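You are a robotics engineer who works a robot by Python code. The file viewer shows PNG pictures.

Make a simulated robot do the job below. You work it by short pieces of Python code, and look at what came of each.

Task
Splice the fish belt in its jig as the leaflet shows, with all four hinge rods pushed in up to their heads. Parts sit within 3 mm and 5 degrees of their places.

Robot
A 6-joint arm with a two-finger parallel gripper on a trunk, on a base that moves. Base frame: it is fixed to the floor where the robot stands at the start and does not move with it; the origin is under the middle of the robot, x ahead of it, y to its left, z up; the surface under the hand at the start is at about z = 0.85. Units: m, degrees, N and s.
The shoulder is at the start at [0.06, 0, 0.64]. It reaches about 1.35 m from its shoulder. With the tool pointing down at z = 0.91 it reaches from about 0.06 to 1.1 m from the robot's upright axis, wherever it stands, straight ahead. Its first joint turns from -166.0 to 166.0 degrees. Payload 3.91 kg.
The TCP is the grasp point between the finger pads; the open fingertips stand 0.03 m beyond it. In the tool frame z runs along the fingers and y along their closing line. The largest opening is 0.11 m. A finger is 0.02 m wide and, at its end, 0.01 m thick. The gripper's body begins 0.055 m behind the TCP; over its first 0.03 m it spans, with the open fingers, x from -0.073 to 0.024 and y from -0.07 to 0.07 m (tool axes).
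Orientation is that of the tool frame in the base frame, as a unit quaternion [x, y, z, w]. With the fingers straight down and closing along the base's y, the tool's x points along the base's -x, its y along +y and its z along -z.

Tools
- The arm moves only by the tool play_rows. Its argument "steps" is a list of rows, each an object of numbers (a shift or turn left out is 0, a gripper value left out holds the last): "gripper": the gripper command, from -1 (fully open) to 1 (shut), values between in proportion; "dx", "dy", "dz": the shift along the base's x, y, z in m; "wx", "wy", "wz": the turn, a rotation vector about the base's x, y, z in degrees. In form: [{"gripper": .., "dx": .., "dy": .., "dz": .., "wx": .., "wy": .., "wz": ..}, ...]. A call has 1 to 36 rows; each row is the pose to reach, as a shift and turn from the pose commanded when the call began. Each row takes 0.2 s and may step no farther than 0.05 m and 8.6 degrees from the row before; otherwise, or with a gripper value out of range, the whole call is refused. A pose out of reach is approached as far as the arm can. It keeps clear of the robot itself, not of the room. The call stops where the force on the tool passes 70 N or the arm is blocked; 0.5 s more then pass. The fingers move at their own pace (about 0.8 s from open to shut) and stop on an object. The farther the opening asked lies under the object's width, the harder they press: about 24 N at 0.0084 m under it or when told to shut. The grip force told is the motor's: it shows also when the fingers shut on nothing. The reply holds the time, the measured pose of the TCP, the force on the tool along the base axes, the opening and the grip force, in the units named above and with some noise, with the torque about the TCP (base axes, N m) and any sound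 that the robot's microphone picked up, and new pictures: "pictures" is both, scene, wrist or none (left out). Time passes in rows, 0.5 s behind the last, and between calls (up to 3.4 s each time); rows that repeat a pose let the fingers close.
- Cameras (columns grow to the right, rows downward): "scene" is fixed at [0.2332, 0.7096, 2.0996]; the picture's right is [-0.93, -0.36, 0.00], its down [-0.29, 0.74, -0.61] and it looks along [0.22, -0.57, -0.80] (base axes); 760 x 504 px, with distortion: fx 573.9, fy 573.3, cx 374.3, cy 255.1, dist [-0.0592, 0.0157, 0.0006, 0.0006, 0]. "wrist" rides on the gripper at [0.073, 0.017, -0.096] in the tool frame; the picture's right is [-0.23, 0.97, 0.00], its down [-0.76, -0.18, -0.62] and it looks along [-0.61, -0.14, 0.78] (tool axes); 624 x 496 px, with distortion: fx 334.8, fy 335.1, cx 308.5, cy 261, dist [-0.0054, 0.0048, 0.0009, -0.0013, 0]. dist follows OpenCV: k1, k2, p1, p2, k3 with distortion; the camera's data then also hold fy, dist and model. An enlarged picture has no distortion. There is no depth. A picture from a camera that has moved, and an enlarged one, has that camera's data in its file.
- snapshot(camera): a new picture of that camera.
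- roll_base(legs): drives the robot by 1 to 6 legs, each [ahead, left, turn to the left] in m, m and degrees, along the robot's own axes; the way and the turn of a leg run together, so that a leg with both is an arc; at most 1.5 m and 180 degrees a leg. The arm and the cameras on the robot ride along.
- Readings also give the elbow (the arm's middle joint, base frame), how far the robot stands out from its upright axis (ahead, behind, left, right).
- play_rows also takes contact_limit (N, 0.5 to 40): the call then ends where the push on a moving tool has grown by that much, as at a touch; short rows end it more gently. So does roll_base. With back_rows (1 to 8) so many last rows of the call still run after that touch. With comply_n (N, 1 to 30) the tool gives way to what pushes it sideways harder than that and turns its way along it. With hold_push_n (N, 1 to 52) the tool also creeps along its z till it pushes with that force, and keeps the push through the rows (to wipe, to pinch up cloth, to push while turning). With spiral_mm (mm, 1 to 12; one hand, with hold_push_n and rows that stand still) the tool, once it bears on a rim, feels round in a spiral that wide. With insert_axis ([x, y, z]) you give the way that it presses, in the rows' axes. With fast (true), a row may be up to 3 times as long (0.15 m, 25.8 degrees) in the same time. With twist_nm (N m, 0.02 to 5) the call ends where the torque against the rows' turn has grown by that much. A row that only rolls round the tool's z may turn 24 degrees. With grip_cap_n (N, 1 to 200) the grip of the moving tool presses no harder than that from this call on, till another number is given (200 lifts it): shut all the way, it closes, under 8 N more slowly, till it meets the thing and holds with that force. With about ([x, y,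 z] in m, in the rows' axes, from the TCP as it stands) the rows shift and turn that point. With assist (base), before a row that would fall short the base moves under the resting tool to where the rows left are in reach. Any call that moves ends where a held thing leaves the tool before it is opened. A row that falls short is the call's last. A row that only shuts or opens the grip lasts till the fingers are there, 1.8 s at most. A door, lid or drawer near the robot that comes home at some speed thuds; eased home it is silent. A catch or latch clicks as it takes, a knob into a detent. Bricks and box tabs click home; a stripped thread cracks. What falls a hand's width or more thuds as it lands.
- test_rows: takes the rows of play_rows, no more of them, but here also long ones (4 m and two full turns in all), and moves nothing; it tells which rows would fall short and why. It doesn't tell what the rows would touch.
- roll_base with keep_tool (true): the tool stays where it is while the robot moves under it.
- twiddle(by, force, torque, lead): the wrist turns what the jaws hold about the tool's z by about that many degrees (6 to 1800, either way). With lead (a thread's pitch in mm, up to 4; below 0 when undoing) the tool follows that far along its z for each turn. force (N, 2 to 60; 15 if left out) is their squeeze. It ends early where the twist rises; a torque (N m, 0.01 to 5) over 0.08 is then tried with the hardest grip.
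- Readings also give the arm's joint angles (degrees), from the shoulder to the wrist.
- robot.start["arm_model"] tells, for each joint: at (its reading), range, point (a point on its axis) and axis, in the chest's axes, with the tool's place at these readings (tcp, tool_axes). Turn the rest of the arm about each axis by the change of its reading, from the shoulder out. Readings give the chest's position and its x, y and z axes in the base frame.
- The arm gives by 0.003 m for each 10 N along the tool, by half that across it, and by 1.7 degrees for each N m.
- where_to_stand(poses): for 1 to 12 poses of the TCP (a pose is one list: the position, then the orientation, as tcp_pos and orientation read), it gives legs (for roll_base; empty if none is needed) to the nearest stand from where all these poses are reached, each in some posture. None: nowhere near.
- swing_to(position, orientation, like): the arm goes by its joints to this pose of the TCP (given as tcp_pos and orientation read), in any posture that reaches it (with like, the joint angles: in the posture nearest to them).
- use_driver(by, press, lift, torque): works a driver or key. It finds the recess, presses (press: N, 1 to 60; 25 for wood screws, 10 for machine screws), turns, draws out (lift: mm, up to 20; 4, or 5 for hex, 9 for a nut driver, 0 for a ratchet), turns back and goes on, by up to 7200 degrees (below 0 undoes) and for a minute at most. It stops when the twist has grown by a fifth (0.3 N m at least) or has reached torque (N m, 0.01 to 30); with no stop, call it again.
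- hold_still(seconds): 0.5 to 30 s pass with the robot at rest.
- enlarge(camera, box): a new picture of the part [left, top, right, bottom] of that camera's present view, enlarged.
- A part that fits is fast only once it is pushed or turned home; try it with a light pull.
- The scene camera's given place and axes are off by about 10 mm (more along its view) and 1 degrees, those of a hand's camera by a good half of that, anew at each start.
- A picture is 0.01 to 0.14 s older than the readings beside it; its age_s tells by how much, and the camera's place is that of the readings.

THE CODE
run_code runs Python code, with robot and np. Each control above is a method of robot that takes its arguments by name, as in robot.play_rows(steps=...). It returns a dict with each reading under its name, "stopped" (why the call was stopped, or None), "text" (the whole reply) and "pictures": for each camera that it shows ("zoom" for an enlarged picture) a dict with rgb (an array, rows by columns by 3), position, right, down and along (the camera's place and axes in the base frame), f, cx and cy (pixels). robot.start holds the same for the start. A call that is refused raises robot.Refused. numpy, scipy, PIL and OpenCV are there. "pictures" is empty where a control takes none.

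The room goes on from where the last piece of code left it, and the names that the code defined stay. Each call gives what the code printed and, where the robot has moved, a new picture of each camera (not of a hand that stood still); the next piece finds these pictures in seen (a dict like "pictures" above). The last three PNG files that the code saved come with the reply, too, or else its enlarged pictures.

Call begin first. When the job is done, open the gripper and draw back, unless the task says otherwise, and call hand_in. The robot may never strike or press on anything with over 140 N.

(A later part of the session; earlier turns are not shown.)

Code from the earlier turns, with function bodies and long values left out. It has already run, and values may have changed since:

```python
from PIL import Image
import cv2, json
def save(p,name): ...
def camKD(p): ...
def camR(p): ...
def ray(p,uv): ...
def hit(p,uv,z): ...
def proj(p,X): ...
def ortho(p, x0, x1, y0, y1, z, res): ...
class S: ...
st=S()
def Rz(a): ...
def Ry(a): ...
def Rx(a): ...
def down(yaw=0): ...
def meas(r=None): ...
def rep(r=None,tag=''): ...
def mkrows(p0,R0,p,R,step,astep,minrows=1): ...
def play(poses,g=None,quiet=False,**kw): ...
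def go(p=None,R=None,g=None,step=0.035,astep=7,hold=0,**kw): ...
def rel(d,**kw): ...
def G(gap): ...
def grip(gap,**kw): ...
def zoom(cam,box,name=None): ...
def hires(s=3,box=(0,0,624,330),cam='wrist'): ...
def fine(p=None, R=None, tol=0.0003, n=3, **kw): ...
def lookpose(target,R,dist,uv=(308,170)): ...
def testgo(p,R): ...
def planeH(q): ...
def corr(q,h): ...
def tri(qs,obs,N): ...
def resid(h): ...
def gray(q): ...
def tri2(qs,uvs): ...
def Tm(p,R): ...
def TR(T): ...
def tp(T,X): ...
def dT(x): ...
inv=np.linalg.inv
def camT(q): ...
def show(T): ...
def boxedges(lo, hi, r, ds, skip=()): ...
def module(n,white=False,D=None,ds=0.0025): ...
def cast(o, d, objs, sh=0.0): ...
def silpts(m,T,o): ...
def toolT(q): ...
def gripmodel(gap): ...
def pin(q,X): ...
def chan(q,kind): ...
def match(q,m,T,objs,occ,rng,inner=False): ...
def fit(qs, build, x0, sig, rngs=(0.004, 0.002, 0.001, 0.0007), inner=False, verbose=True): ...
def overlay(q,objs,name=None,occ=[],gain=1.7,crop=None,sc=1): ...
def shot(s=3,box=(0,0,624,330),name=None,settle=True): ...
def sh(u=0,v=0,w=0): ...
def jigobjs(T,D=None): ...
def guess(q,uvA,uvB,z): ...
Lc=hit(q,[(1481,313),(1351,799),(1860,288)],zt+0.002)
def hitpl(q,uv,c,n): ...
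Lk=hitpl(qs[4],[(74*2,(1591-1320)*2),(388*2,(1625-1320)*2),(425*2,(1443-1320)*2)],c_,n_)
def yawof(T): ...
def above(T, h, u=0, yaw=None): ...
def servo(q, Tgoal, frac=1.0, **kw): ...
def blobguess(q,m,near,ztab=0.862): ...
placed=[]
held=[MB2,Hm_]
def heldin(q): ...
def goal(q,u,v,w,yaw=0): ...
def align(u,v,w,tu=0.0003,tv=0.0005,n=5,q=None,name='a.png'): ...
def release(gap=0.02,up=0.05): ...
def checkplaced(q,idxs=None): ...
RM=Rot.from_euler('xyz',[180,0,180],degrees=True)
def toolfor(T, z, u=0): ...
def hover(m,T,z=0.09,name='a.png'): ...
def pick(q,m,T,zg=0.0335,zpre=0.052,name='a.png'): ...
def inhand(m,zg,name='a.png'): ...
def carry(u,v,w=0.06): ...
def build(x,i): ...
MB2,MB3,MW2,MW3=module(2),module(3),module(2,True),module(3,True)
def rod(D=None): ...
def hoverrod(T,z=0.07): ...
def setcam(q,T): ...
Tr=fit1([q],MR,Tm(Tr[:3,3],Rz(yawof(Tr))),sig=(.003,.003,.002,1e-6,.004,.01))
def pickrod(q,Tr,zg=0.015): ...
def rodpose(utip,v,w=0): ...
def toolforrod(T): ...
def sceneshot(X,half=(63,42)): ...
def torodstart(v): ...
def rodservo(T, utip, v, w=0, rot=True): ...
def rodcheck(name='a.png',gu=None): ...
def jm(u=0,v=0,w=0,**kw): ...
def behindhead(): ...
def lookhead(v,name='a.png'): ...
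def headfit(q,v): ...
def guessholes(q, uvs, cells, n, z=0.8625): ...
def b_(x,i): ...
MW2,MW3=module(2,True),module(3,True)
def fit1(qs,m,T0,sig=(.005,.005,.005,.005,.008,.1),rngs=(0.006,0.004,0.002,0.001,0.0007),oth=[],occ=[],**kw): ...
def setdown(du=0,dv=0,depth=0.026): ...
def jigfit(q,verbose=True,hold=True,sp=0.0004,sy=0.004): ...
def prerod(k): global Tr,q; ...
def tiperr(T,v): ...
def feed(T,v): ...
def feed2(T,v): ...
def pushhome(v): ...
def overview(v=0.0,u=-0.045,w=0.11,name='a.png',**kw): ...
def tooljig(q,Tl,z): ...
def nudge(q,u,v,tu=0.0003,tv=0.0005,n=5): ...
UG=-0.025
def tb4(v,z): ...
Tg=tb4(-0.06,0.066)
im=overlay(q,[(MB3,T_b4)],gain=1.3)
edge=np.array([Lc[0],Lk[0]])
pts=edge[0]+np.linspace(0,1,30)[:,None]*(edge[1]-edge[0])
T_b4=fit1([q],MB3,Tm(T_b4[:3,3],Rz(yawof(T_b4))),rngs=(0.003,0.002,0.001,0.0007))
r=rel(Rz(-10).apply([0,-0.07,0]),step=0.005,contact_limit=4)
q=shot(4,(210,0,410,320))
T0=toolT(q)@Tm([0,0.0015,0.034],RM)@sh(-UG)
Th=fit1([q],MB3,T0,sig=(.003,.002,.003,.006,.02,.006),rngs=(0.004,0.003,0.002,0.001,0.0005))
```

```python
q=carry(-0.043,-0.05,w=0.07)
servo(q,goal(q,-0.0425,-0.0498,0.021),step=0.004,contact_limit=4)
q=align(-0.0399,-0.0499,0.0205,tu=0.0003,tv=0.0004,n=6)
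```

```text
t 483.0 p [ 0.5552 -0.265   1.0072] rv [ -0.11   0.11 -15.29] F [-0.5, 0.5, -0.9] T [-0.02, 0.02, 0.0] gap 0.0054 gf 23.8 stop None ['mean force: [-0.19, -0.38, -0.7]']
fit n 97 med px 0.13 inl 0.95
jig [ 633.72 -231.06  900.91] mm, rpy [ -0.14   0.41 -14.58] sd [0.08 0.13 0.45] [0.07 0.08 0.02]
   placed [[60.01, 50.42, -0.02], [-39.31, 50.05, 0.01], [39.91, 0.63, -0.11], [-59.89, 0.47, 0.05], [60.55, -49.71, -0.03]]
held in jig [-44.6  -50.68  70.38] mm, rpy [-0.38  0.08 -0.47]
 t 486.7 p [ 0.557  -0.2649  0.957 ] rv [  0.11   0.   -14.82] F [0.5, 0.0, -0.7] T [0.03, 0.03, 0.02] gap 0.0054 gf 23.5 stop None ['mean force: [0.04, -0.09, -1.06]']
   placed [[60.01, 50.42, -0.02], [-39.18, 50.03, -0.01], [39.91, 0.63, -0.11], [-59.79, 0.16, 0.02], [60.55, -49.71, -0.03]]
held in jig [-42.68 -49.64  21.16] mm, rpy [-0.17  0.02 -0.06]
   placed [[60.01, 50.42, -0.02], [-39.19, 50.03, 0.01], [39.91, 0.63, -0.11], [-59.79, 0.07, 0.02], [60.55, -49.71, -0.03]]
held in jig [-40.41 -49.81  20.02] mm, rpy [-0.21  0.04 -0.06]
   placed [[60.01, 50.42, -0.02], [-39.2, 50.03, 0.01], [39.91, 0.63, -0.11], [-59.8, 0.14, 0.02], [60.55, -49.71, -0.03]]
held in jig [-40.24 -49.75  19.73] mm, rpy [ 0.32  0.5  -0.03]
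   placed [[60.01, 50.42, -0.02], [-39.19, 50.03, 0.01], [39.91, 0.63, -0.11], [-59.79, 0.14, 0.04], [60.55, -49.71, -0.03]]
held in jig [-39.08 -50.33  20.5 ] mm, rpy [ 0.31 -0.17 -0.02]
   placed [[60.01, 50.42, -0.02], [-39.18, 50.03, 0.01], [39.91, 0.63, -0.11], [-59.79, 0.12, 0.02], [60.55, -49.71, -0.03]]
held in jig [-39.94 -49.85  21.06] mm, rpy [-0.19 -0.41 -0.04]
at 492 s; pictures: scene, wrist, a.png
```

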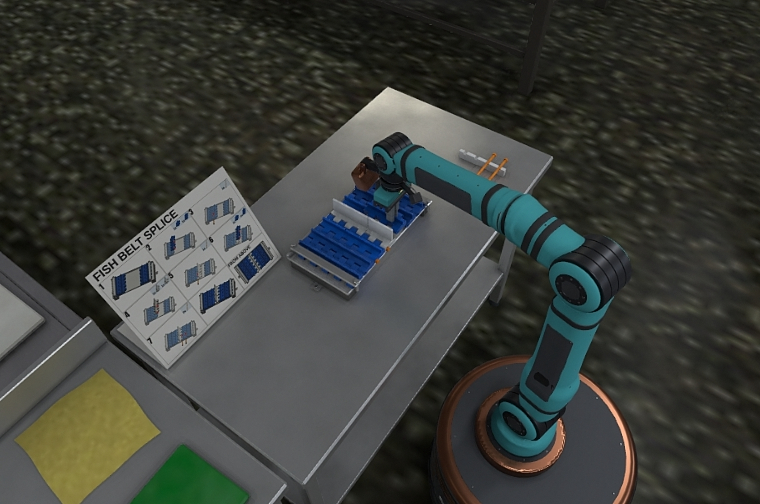

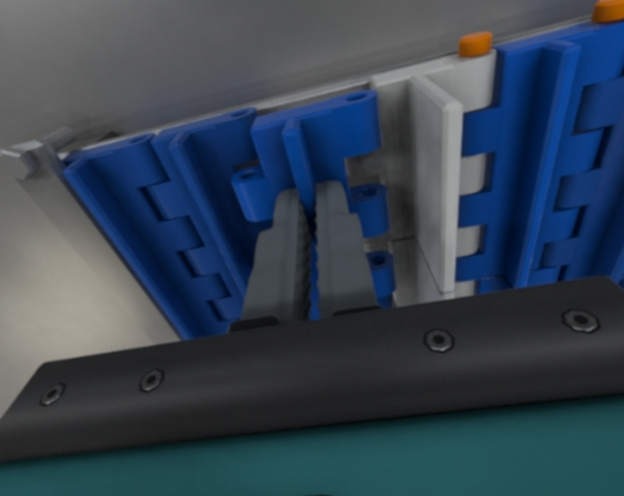

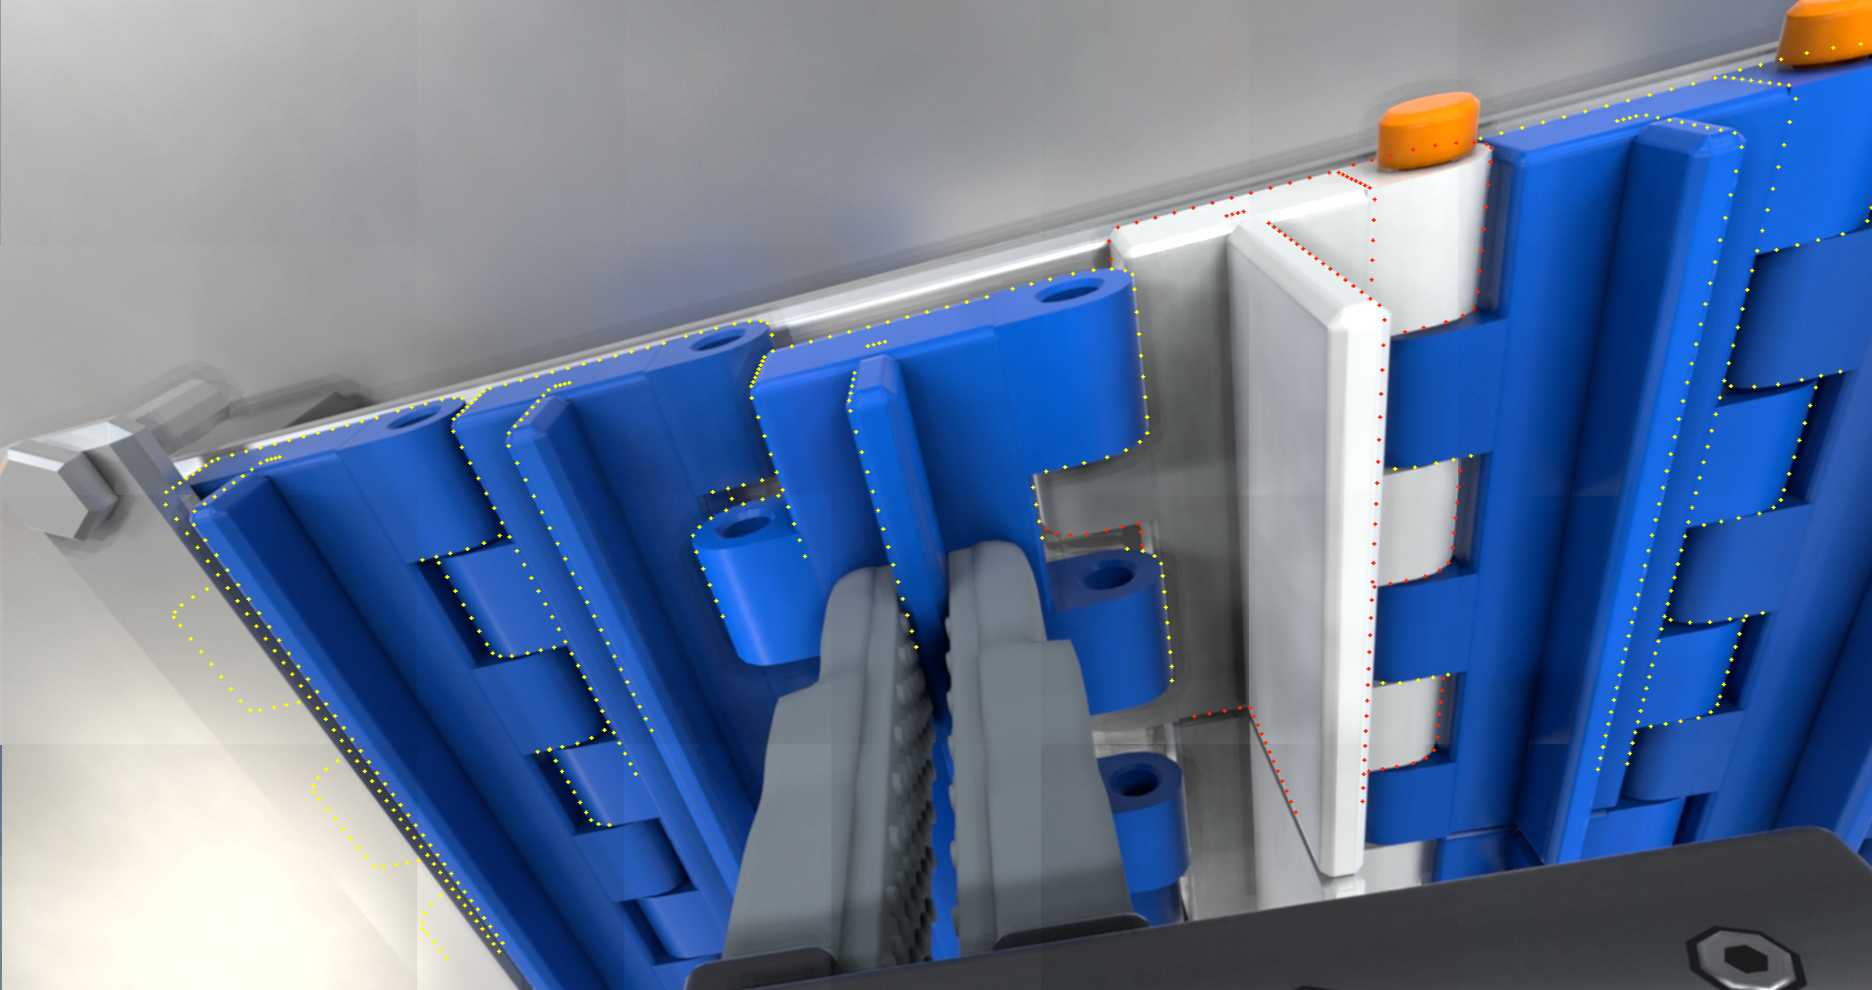

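```python
q,T=setdown(0.0001,0.0,depth=0.026)
```

```text
t 496.9 p [ 0.5576 -0.2641  0.9369] rv [  0.11  -0.34 -14.7 ] F [-0.4, 0.0, -0.7] T [-0.01, 0.01, -0.04] gap 0.0054 gf 24.1 stop stopped in row 15: the force on the tool changed by as much as was asked; the commanded pose now lies on the row's line, as far along as the tool got []
fit n 78 med px 0.14 inl 0.96
jig [ 634.04 -231.17  902.89] mm, rpy [ -0.18   0.32 -14.54] sd [0.09 0.21 0.28] [0.07 0.07 0.04]
   placed [[60.01, 50.42, -0.02], [-39.19, 50.03, 0.01], [39.91, 0.63, -0.11], [-60.06, 0.21, -0.05], [60.55, -49.71, -0.03]]
held in jig [-40.29 -49.61   0.33] mm, rpy [ 0.01 -0.29 -0.  ]
 t 497.4 p [ 0.5576 -0.2641  0.937 ] rv [  0.11  -0.34 -14.7 ] F [-0.1, 0.2, -0.6] T [0.01, 0.03, -0.01] gap 0.0054 gf 23.9 stop None ['mean force: [0.0, -0.44, -0.57]']
at 497 s; pictures: scene, wrist, a.png
```

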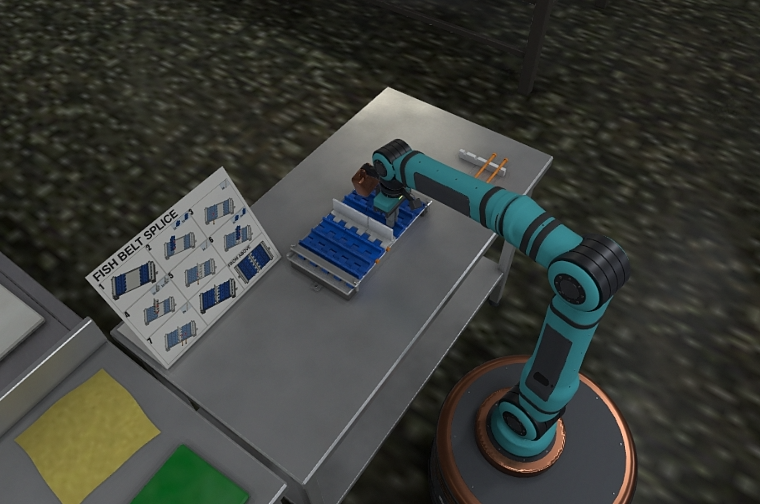

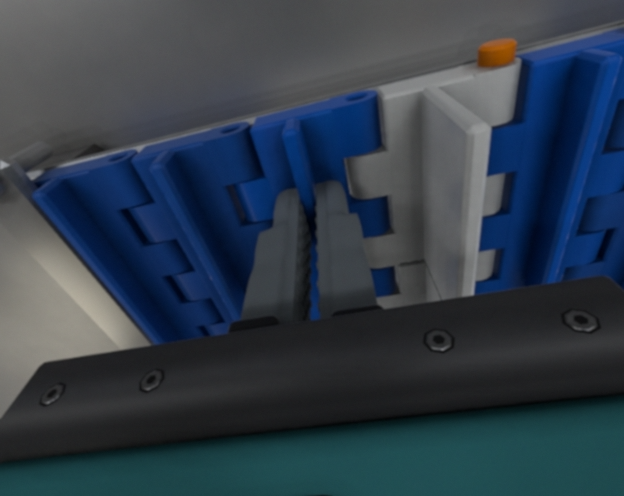

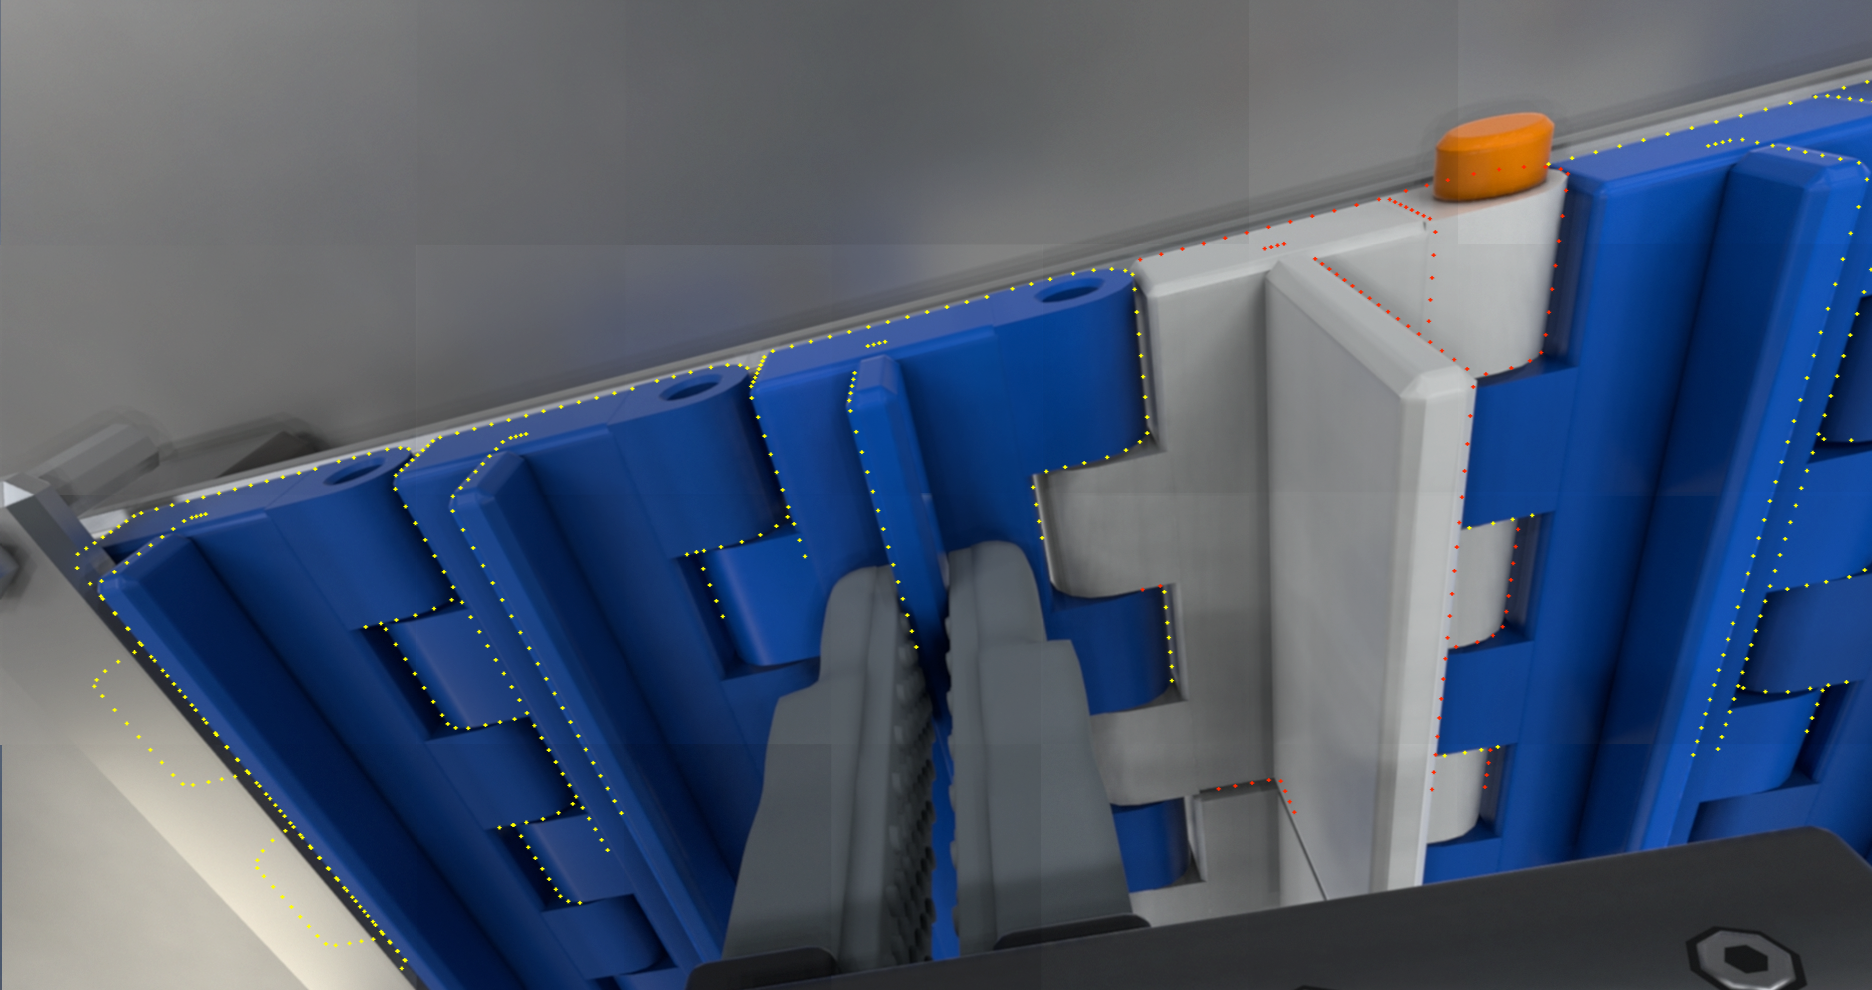

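```python
release(gap=0.018,up=0.085)
placed.append((MB3,sh(T[0,3],T[1,3],0)))
q=overview(-0.04,-0.045,0.15,name='b.png');placed[:]=q['pl']
prerod(1)
```

```text
t 501.2 p [ 0.5592 -0.2649  1.0204] rv [  0.11  -0.23 -14.25] F [-0.7, 0.3, 0.1] T [0.0, 0.0, -0.01] gap 0.0185 gf 0.1 stop None []
fit n 213 med px 0.25 inl 0.96
jig [ 632.88 -232.13  902.39] mm, rpy [ -0.24   0.42 -14.54] sd [0.09 0.12 0.2 ] [0.06 0.07 0.04]
   placed [[60.09, 50.18, -0.01], [-39.1, 50.0, -0.0], [40.05, 0.53, -0.15], [-60.13, 1.11, -0.01], [60.39, -49.91, -0.0], [-40.36, -48.93, 0.06]]
 t 509.0 p [ 0.3815 -0.6115  0.9451] rv [-0.37  0.   75.78] F [0.0, 0.7, 0.2] T [-0.01, 0.0, 0.0] gap 0.0223 gf 0.0 stop None ['mean force: [0.28, -0.21, -0.33]']
fit n 82 med px 0.14 inl 0.83
[ 361.41 -666.54  879.04] mm, rpy [-0.    0.04 75.35] sd [0.05 0.06 0.72] [0.   0.15 0.05]
 t 511.7 p [ 0.3774 -0.6113  0.9152] rv [ 0.25 -0.12 75.3 ] F [0.4, -0.1, -0.5] T [0.04, 0.0, 0.03] gap 0.0223 gf 0.1 stop None ['mean force: [-0.25, -0.34, -0.26]']
fit n 92 med px 0.21 inl 0.79
[ 361.29 -667.04  879.38] mm, rpy [ 0.    0.06 75.38] sd [0.05 0.07 0.57] [0.   0.15 0.04]
rod in tool [-0.94  1.05 35.22] mm, rpy [-179.98   -0.09  179.76]
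at 512 s; pictures: scene, wrist, b.png, a.png
```

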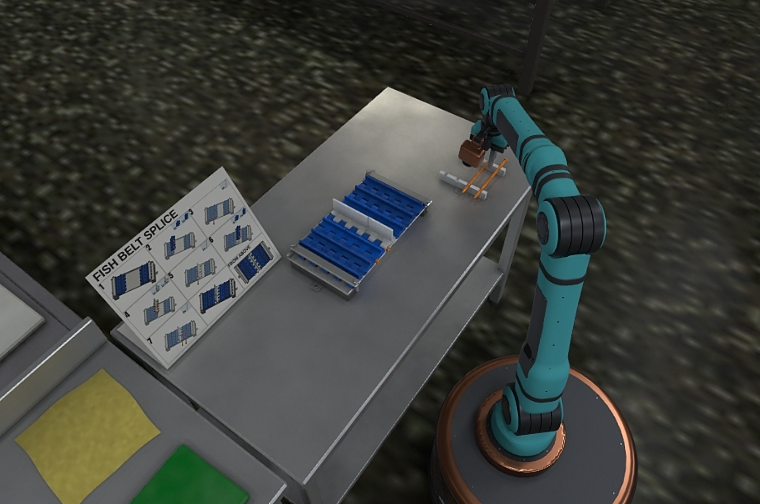

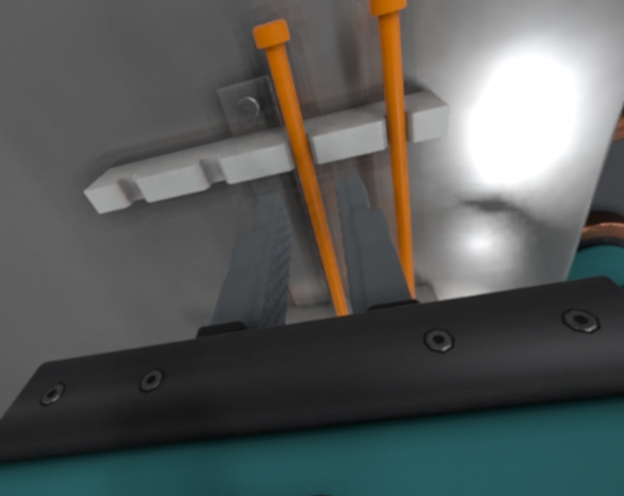

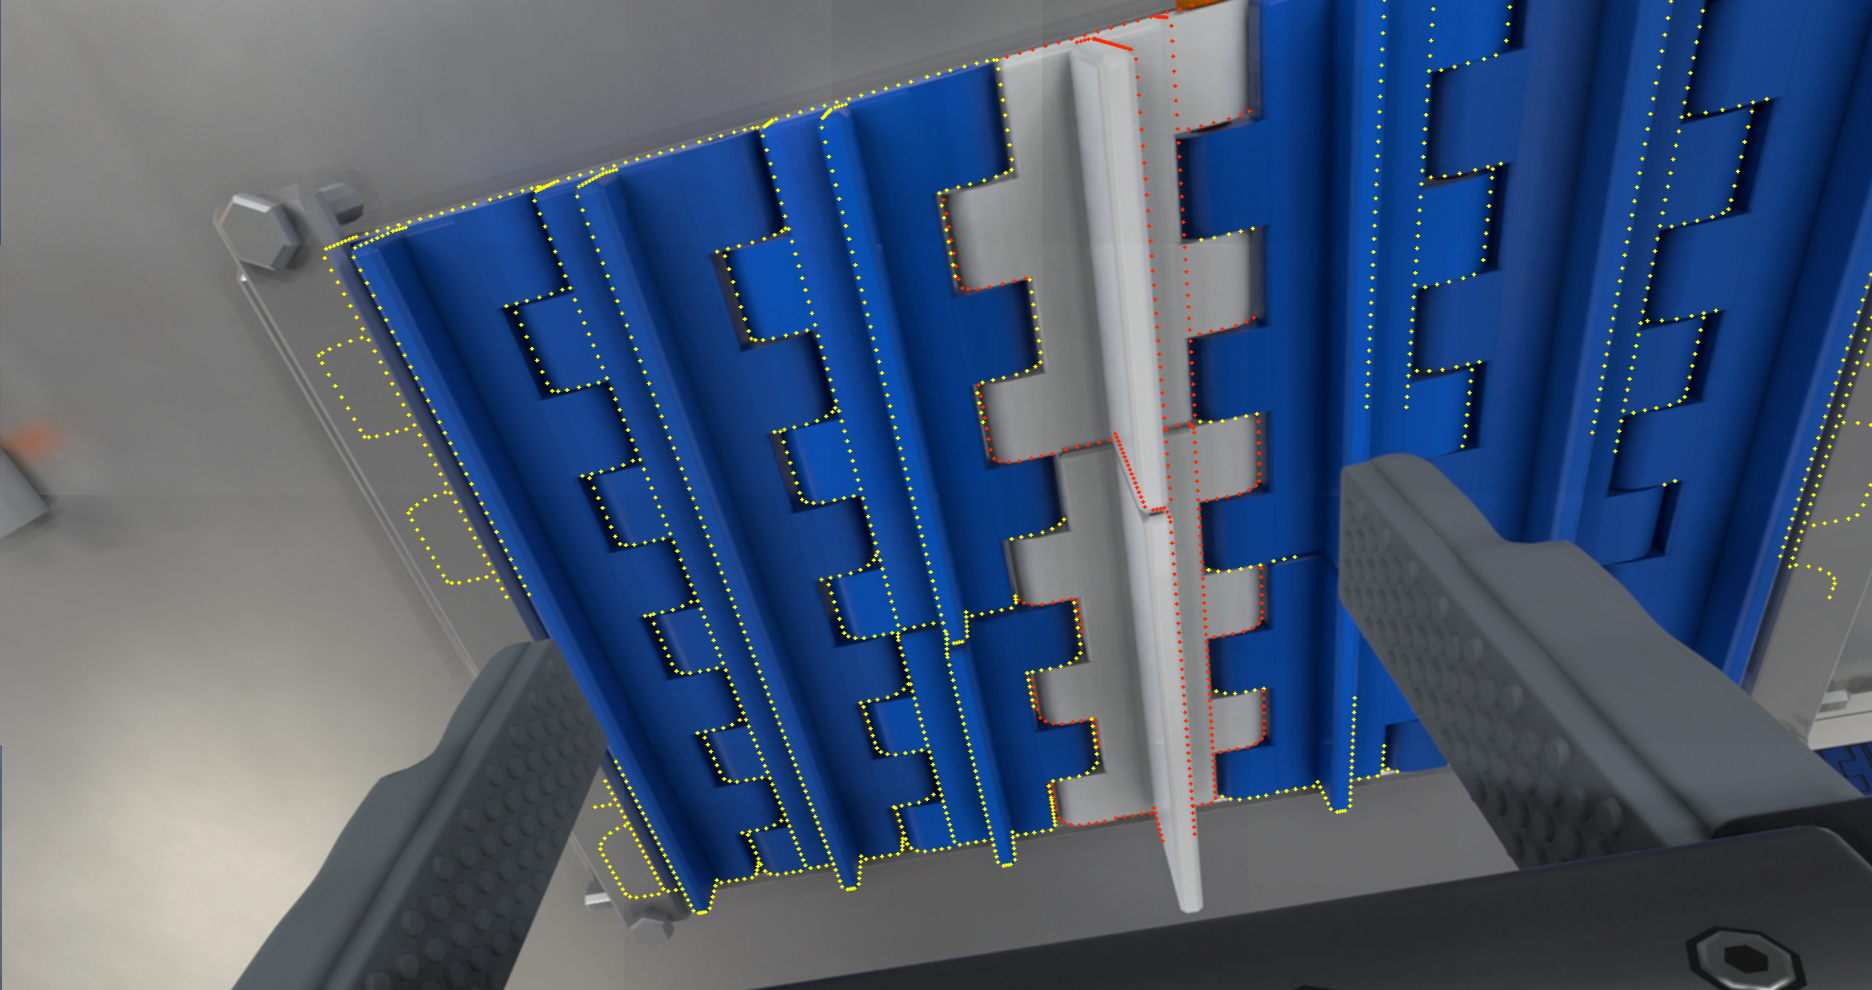

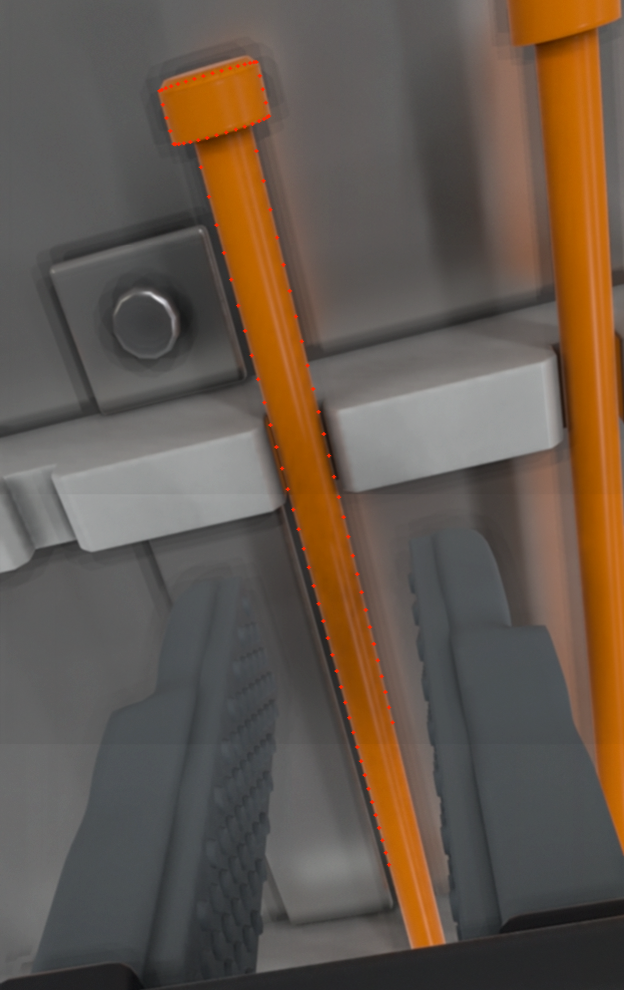

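```python
Tr[2,3]=0.8785
q=pickrod(q,Tr)
torodstart(-0.0245)
qw,T=rodcheck('b.png')
```

```text
t 514.4 p [ 0.3781 -0.6096  0.894 ] rv [ 0.49 -0.12 75.71] F [-0.8, 0.1, -0.3] T [-0.01, -0.02, 0.0] gap 0.0223 gf 0.0 stop None ['mean force: [-0.54, 0.29, 0.08]']
 t 515.2 p [ 0.3777 -0.6099  0.8938] rv [ 0.49  0.   75.71] F [-0.3, 0.1, 1.2] T [0.01, 0.0, -0.01] gap 0.0059 gf 24.1 stop None ['mean force: [0.15, 0.13, 0.69]']
 t 518.3 p [ 0.3769 -0.6111  0.9775] rv [ 0.49  0.   75.71] F [0.0, 0.3, 0.1] T [0.0, -0.01, -0.01] gap 0.0059 gf 24.1 stop None ['mean force: [0.25, 0.11, -0.01]']
fit n 59 med px 0.26 inl 0.75
[ 360.91 -667.54  963.37] mm, rpy [ 0.12  0.07 75.87] sd [0.05 0.07 0.48] [0.   0.34 0.07]
rod in tool [-0.19  1.78 13.71] mm, rpy [-180.     -0.26  179.78]
 t 528.1 p [ 0.3829 -0.1948  0.9174] rv [  0.    -0.23 -14.59] F [-0.8, -0.4, 0.4] T [0.0, -0.02, 0.01] gap 0.0059 gf 24.7 stop None ['mean force: [0.16, -0.14, -0.31]']
[31.2, -20.8, 0.0, 124.8, 0.2, 75.6, -16.6]
fit n 79 med px 0.22 inl 0.96
by readings tip [-112.76  -24.25    1.62] grip [-250.27  -24.73    1.65] [-0.19  0.01  0.2 ]
with scene tip [-114.9   -24.65   -0.31] grip [-252.4   -25.05   -0.09] [-0.04  0.09  0.17]
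at 529 s; pictures: scene, wrist, a.png, b.png
```

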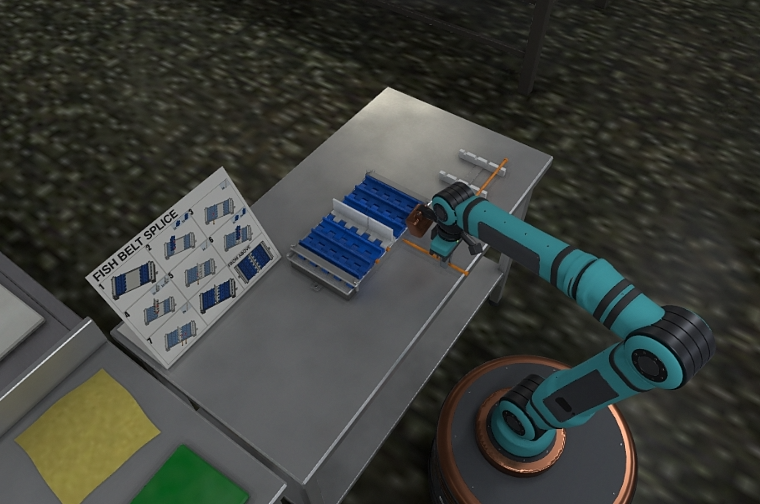

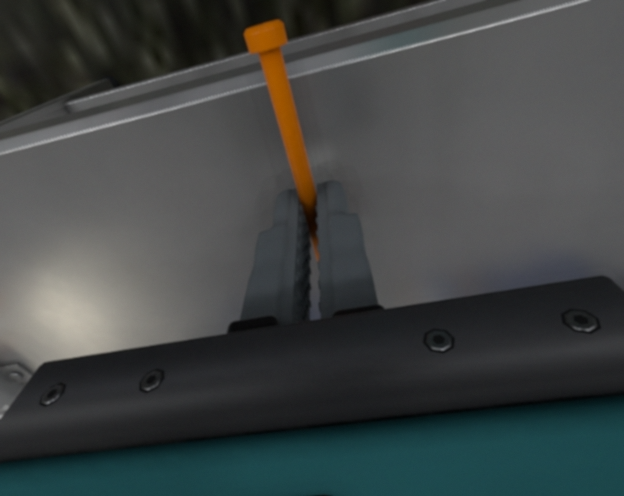

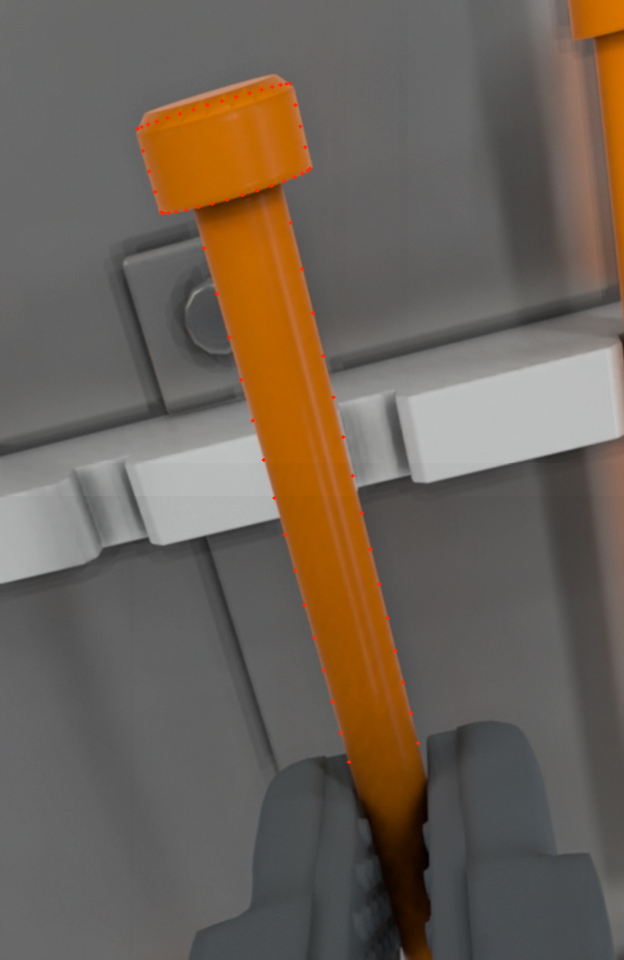

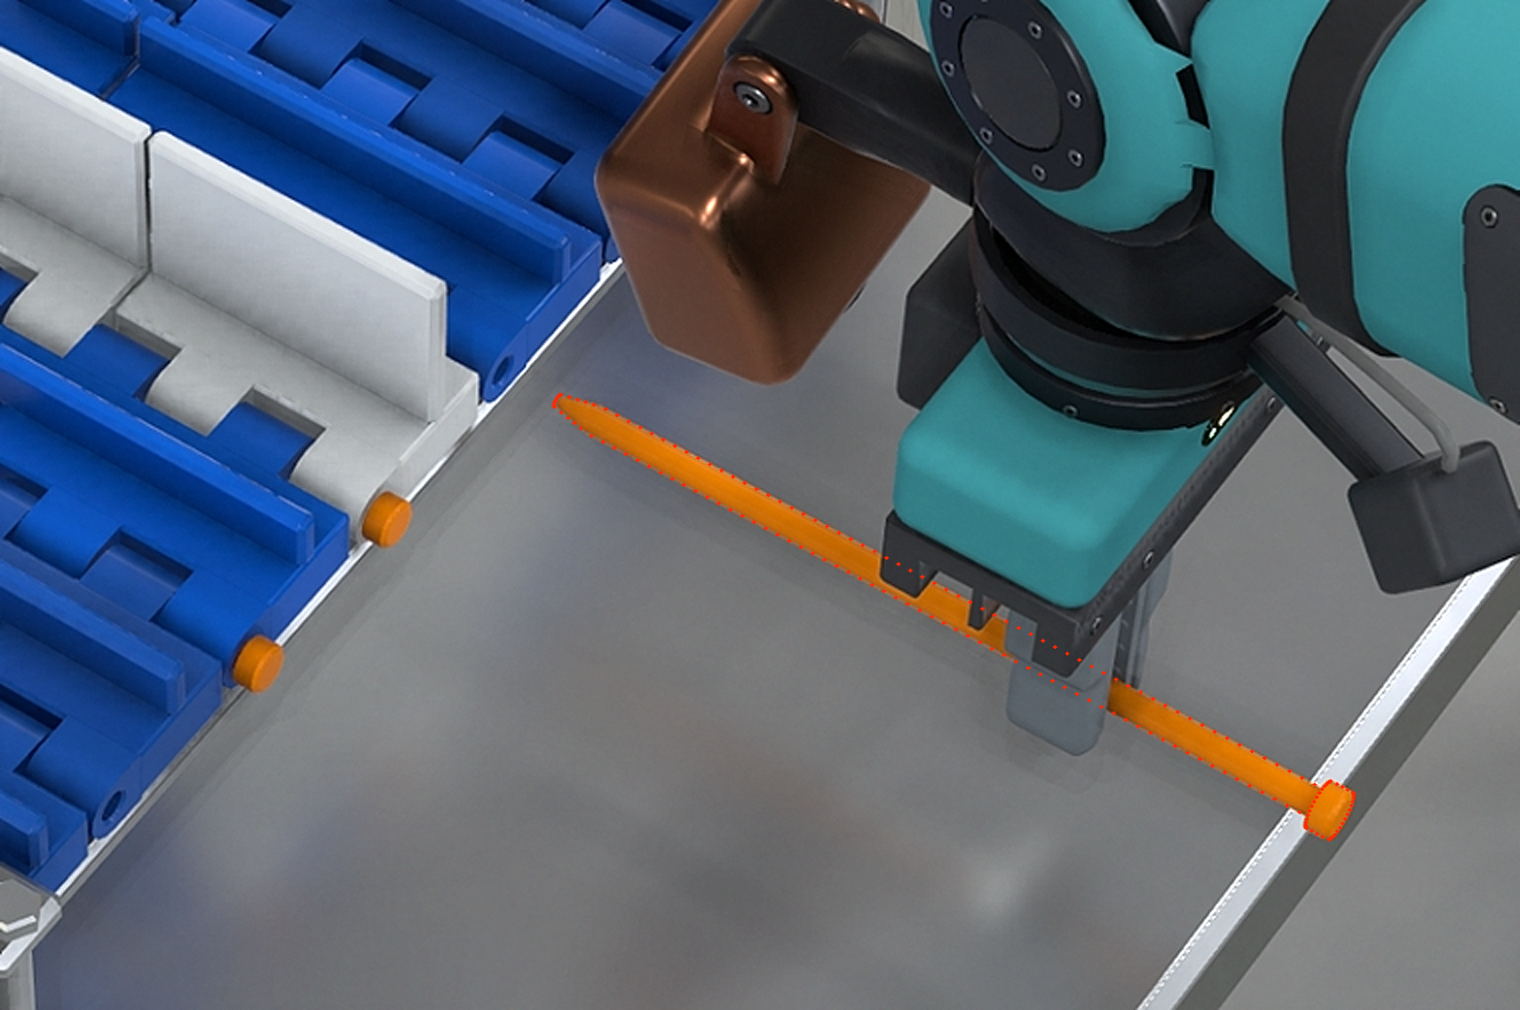

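```python
r,T=feed(T,-0.0247)
if not r['stopped']: r,T=feed2(T,-0.0248)
```

```text
t 530.2 p [ 0.3914 -0.1959  0.9168] rv [  0.23  -0.69 -15.29] F [0.5, -0.9, 0.4] T [0.01, 0.04, 0.0] gap 0.0059 gf 24.1 stop None ['mean force: [0.06, -0.26, -0.1]']
fit n 79 med px 0.32 inl 0.91
by readings tip [-103.7   -22.78    0.52] grip [-241.2   -21.95    0.03] [ 0.22 -0.21 -0.35]
with scene tip [-106.14  -24.78    1.09] grip [-243.64  -23.88    0.68] [ 0.37 -0.17 -0.37]
 t 531.5 p [ 0.3913 -0.1964  0.9168] rv [  0.23  -0.69 -14.59] F [-0.3, 0.3, -0.5] T [0.0, -0.01, 0.03] gap 0.0059 gf 24.3 stop None ['mean force: [-0.78, 0.19, -0.28]']
fit n 79 med px 0.23 inl 0.97
by readings tip [-104.    -24.89    1.07] grip [-241.5   -25.18    0.5 ] [ 0.11 -0.24  0.12]
with scene tip [-105.6   -25.47   -0.78] grip [-243.1   -25.67   -0.97] [ 0.26 -0.08  0.08]
 t 532.8 p [ 0.393  -0.1965  0.9177] rv [  0.23  -0.69 -14.7 ] F [-0.2, -0.1, 0.3] T [0.0, 0.02, 0.0] gap 0.0059 gf 24.1 stop None ['mean force: [0.21, 0.44, 0.08]']
fit n 79 med px 0.22 inl 0.97
by readings tip [-103.95  -23.68    2.22] grip [-241.46  -24.09    1.8 ] [ 0.14 -0.17  0.17]
with scene tip [-105.35  -24.26    0.67] grip [-242.86  -24.58    0.34] [ 0.29 -0.14  0.13]
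 t 538.4 p [ 0.4304 -0.2055  0.9169] rv [ -0.11  -0.46 -14.59] F [-0.2, 0.0, 2.4] T [-0.01, -0.17, 0.03] gap 0.0059 gf 24.0 stop None []
fit n 62 med px 0.22 inl 1.0
by readings tip [-63.42 -23.72   1.23] grip [-200.92  -24.37    0.87] [-0.22 -0.15  0.27]
with scene tip [-65.31 -24.22   0.82] grip [-202.81  -24.88    0.  ] [-0.07 -0.34  0.27]
 t 538.9 p [ 0.4304 -0.2056  0.9168] rv [ -0.11  -0.46 -14.59] F [-0.1, 0.5, 2.3] T [-0.02, -0.21, 0.02] gap 0.0059 gf 24.0 stop None ['mean force: [0.01, 0.17, 1.78]']
 t 542.1 p [ 0.4698 -0.2168  0.9166] rv [  0.    -0.23 -14.59] F [-0.6, 0.8, 2.5] T [-0.02, 0.0, 0.02] gap 0.0059 gf 23.8 stop None []
 t 545.6 p [ 0.5118 -0.228   0.9187] rv [  0.11   0.23 -14.7 ] F [-2.1, -0.2, 3.4] T [0.03, 0.1, 0.02] gap 0.0059 gf 23.8 stop None []
fit n 64 med px 0.19 inl 1.0
by readings tip [ 19.73 -24.48   1.01] grip [-117.77  -24.94    1.82] [-0.11  0.34  0.19]
with scene tip [ 17.82 -24.3    1.68] grip [-119.68  -24.72    0.53] [ 0.04 -0.48  0.18]
 t 546.1 p [ 0.5119 -0.228   0.9187] rv [  0.11   0.23 -14.7 ] F [-1.0, 1.0, 3.2] T [0.02, 0.14, 0.02] gap 0.0059 gf 23.3 stop None ['mean force: [-1.71, 0.76, 3.26]']
at 546 s; pictures: scene, wrist, b.png, a.png
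```

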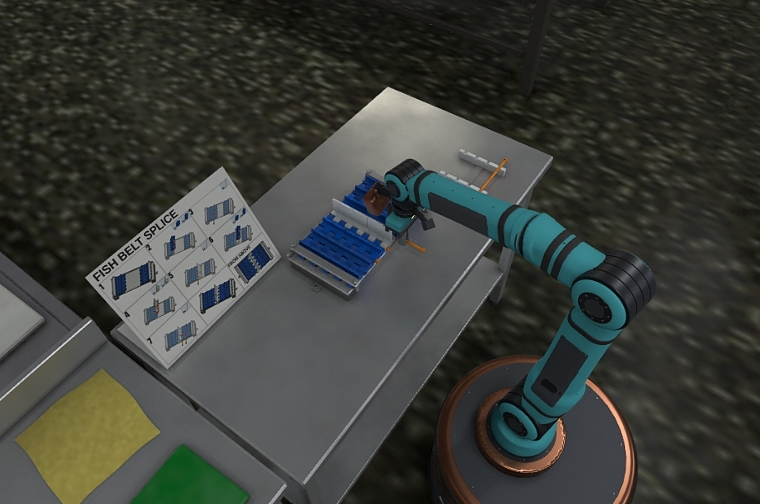

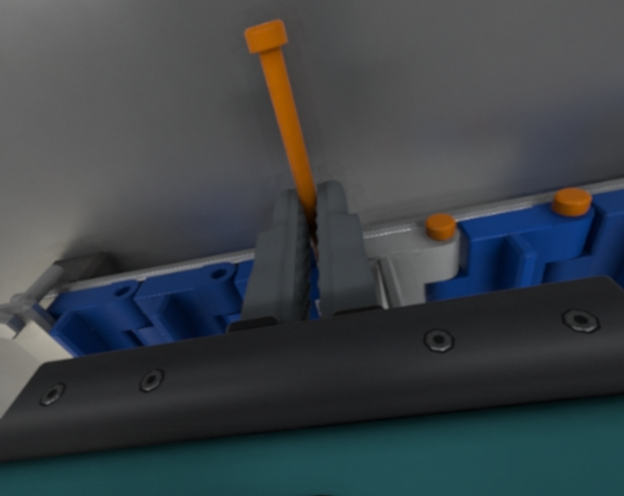

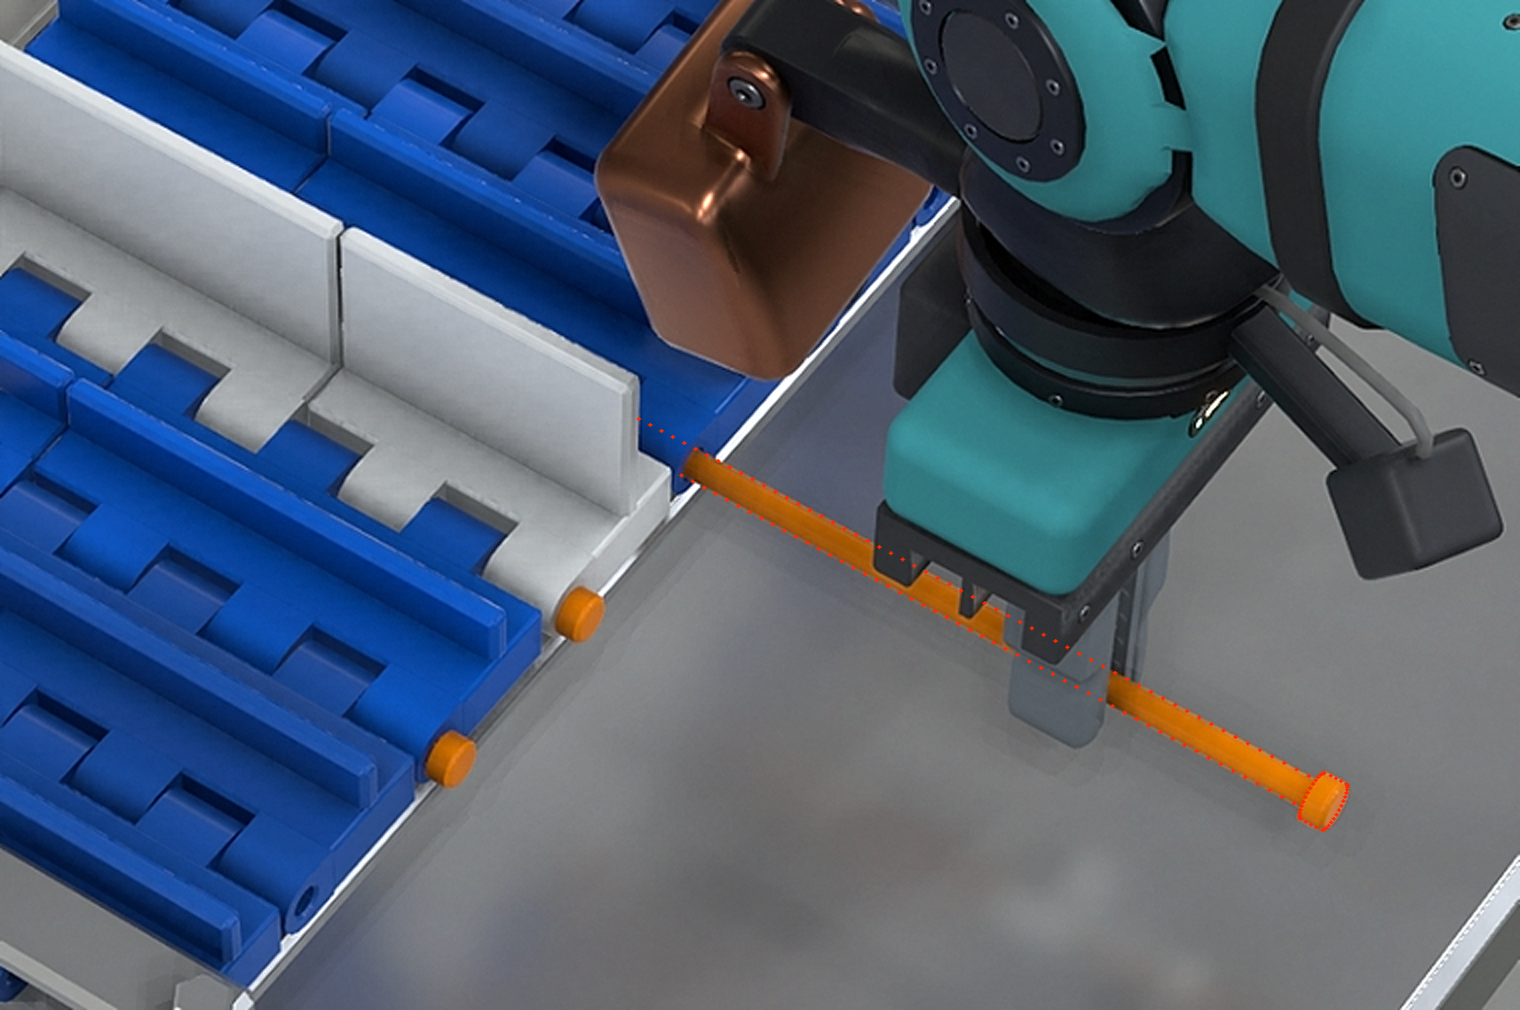

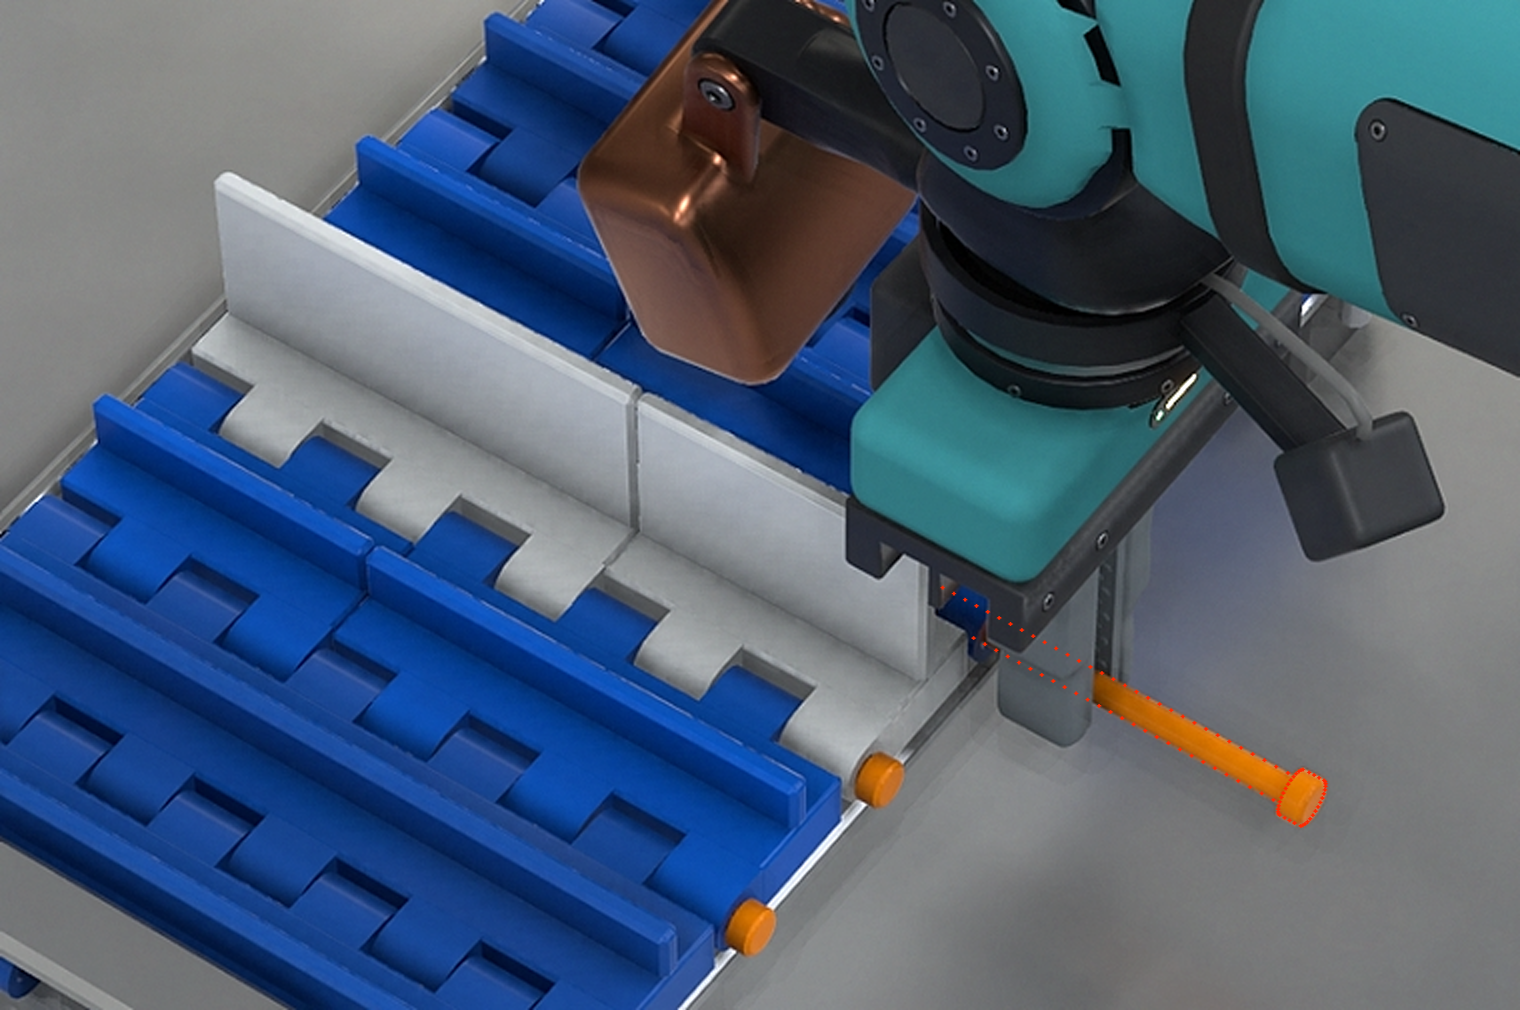

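```python
r=pushhome(-0.025)
jm(-0.02,step=0.005,quiet=True)
placed[5]=(MB3,sh(-0.0392,-0.0497,0));placed[3]=(MW2,sh(-0.0598,0.0003,0))
q=overview(-0.03,-0.055,0.12,name='b.png');placed[:]=q['pl']
prerod(0)
```

```text
t 552.1 p [ 0.4279 -0.2051  0.915 ] rv [  0.11  -0.23 -14.59] F [0.2, -0.6, 0.8] T [-0.02, 0.0, -0.01] gap 0.0 gf 19.0 stop None ['mean force: [-0.16, -0.15, -0.17]']
 t 557.8 p [ 0.4996 -0.225   0.9155] rv [  0.34  -0.23 -14.7 ] F [0.6, 0.8, -0.6] T [-0.01, 0.02, 0.01] gap 0.0 gf 18.8 stop None []
 t 562.6 p [ 0.5163 -0.2287  0.9169] rv [  0.34  -0.11 -14.59] F [-3.5, 2.1, 0.4] T [0.04, 0.06, 0.01] gap 0.0 gf 18.5 stop stopped in row 21: the force on the tool changed by as much as was asked; the commanded pose now lies on the row's line, as far along as the tool got []
travel [ 0.0915 -0.0005  0.0019] tcp in jig [-0.1135 -0.0262  0.0147]
fit n 96 med px 0.15 inl 0.88
jig [ 633.44 -230.22  904.62] mm, rpy [ -0.18   0.43 -14.54] sd [0.11 0.27 0.53] [0.08 0.08 0.05]
   placed [[60.09, 50.18, -0.01], [-39.33, 50.62, 0.01], [40.05, 0.53, -0.15], [-58.71, 0.93, -0.02], [60.39, -49.91, -0.0], [-39.05, -50.07, -0.08]]
 t 574.4 p [ 0.3397 -0.6005  0.9461] rv [ 0.12 -0.37 75.3 ] F [-0.5, 0.1, -1.0] T [0.02, -0.01, -0.01] gap 0.0221 gf 0.0 stop None ['mean force: [0.04, -0.05, -0.39]']
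fit n 91 med px 0.2 inl 0.84
[ 323.29 -657.3   878.47] mm, rpy [-0.    0.06 75.36] sd [0.05 0.07 0.71] [0.   0.15 0.04]
 t 577.7 p [ 0.3399 -0.5997  0.917 ] rv [ 0.37  0.12 75.3 ] F [-0.6, 0.8, -0.4] T [-0.01, 0.02, 0.0] gap 0.0221 gf 0.1 stop None ['mean force: [0.04, -0.3, -0.19]']
fit n 89 med px 0.21 inl 0.79
[ 323.69 -657.26  878.67] mm, rpy [ 0.    0.06 75.41] sd [0.04 0.07 0.61] [0.   0.15 0.04]
rod in tool [ 0.79  1.91 36.78] mm, rpy [179.79  -0.02 179.82]
at 578 s; pictures: scene, wrist, b.png, a.png
```

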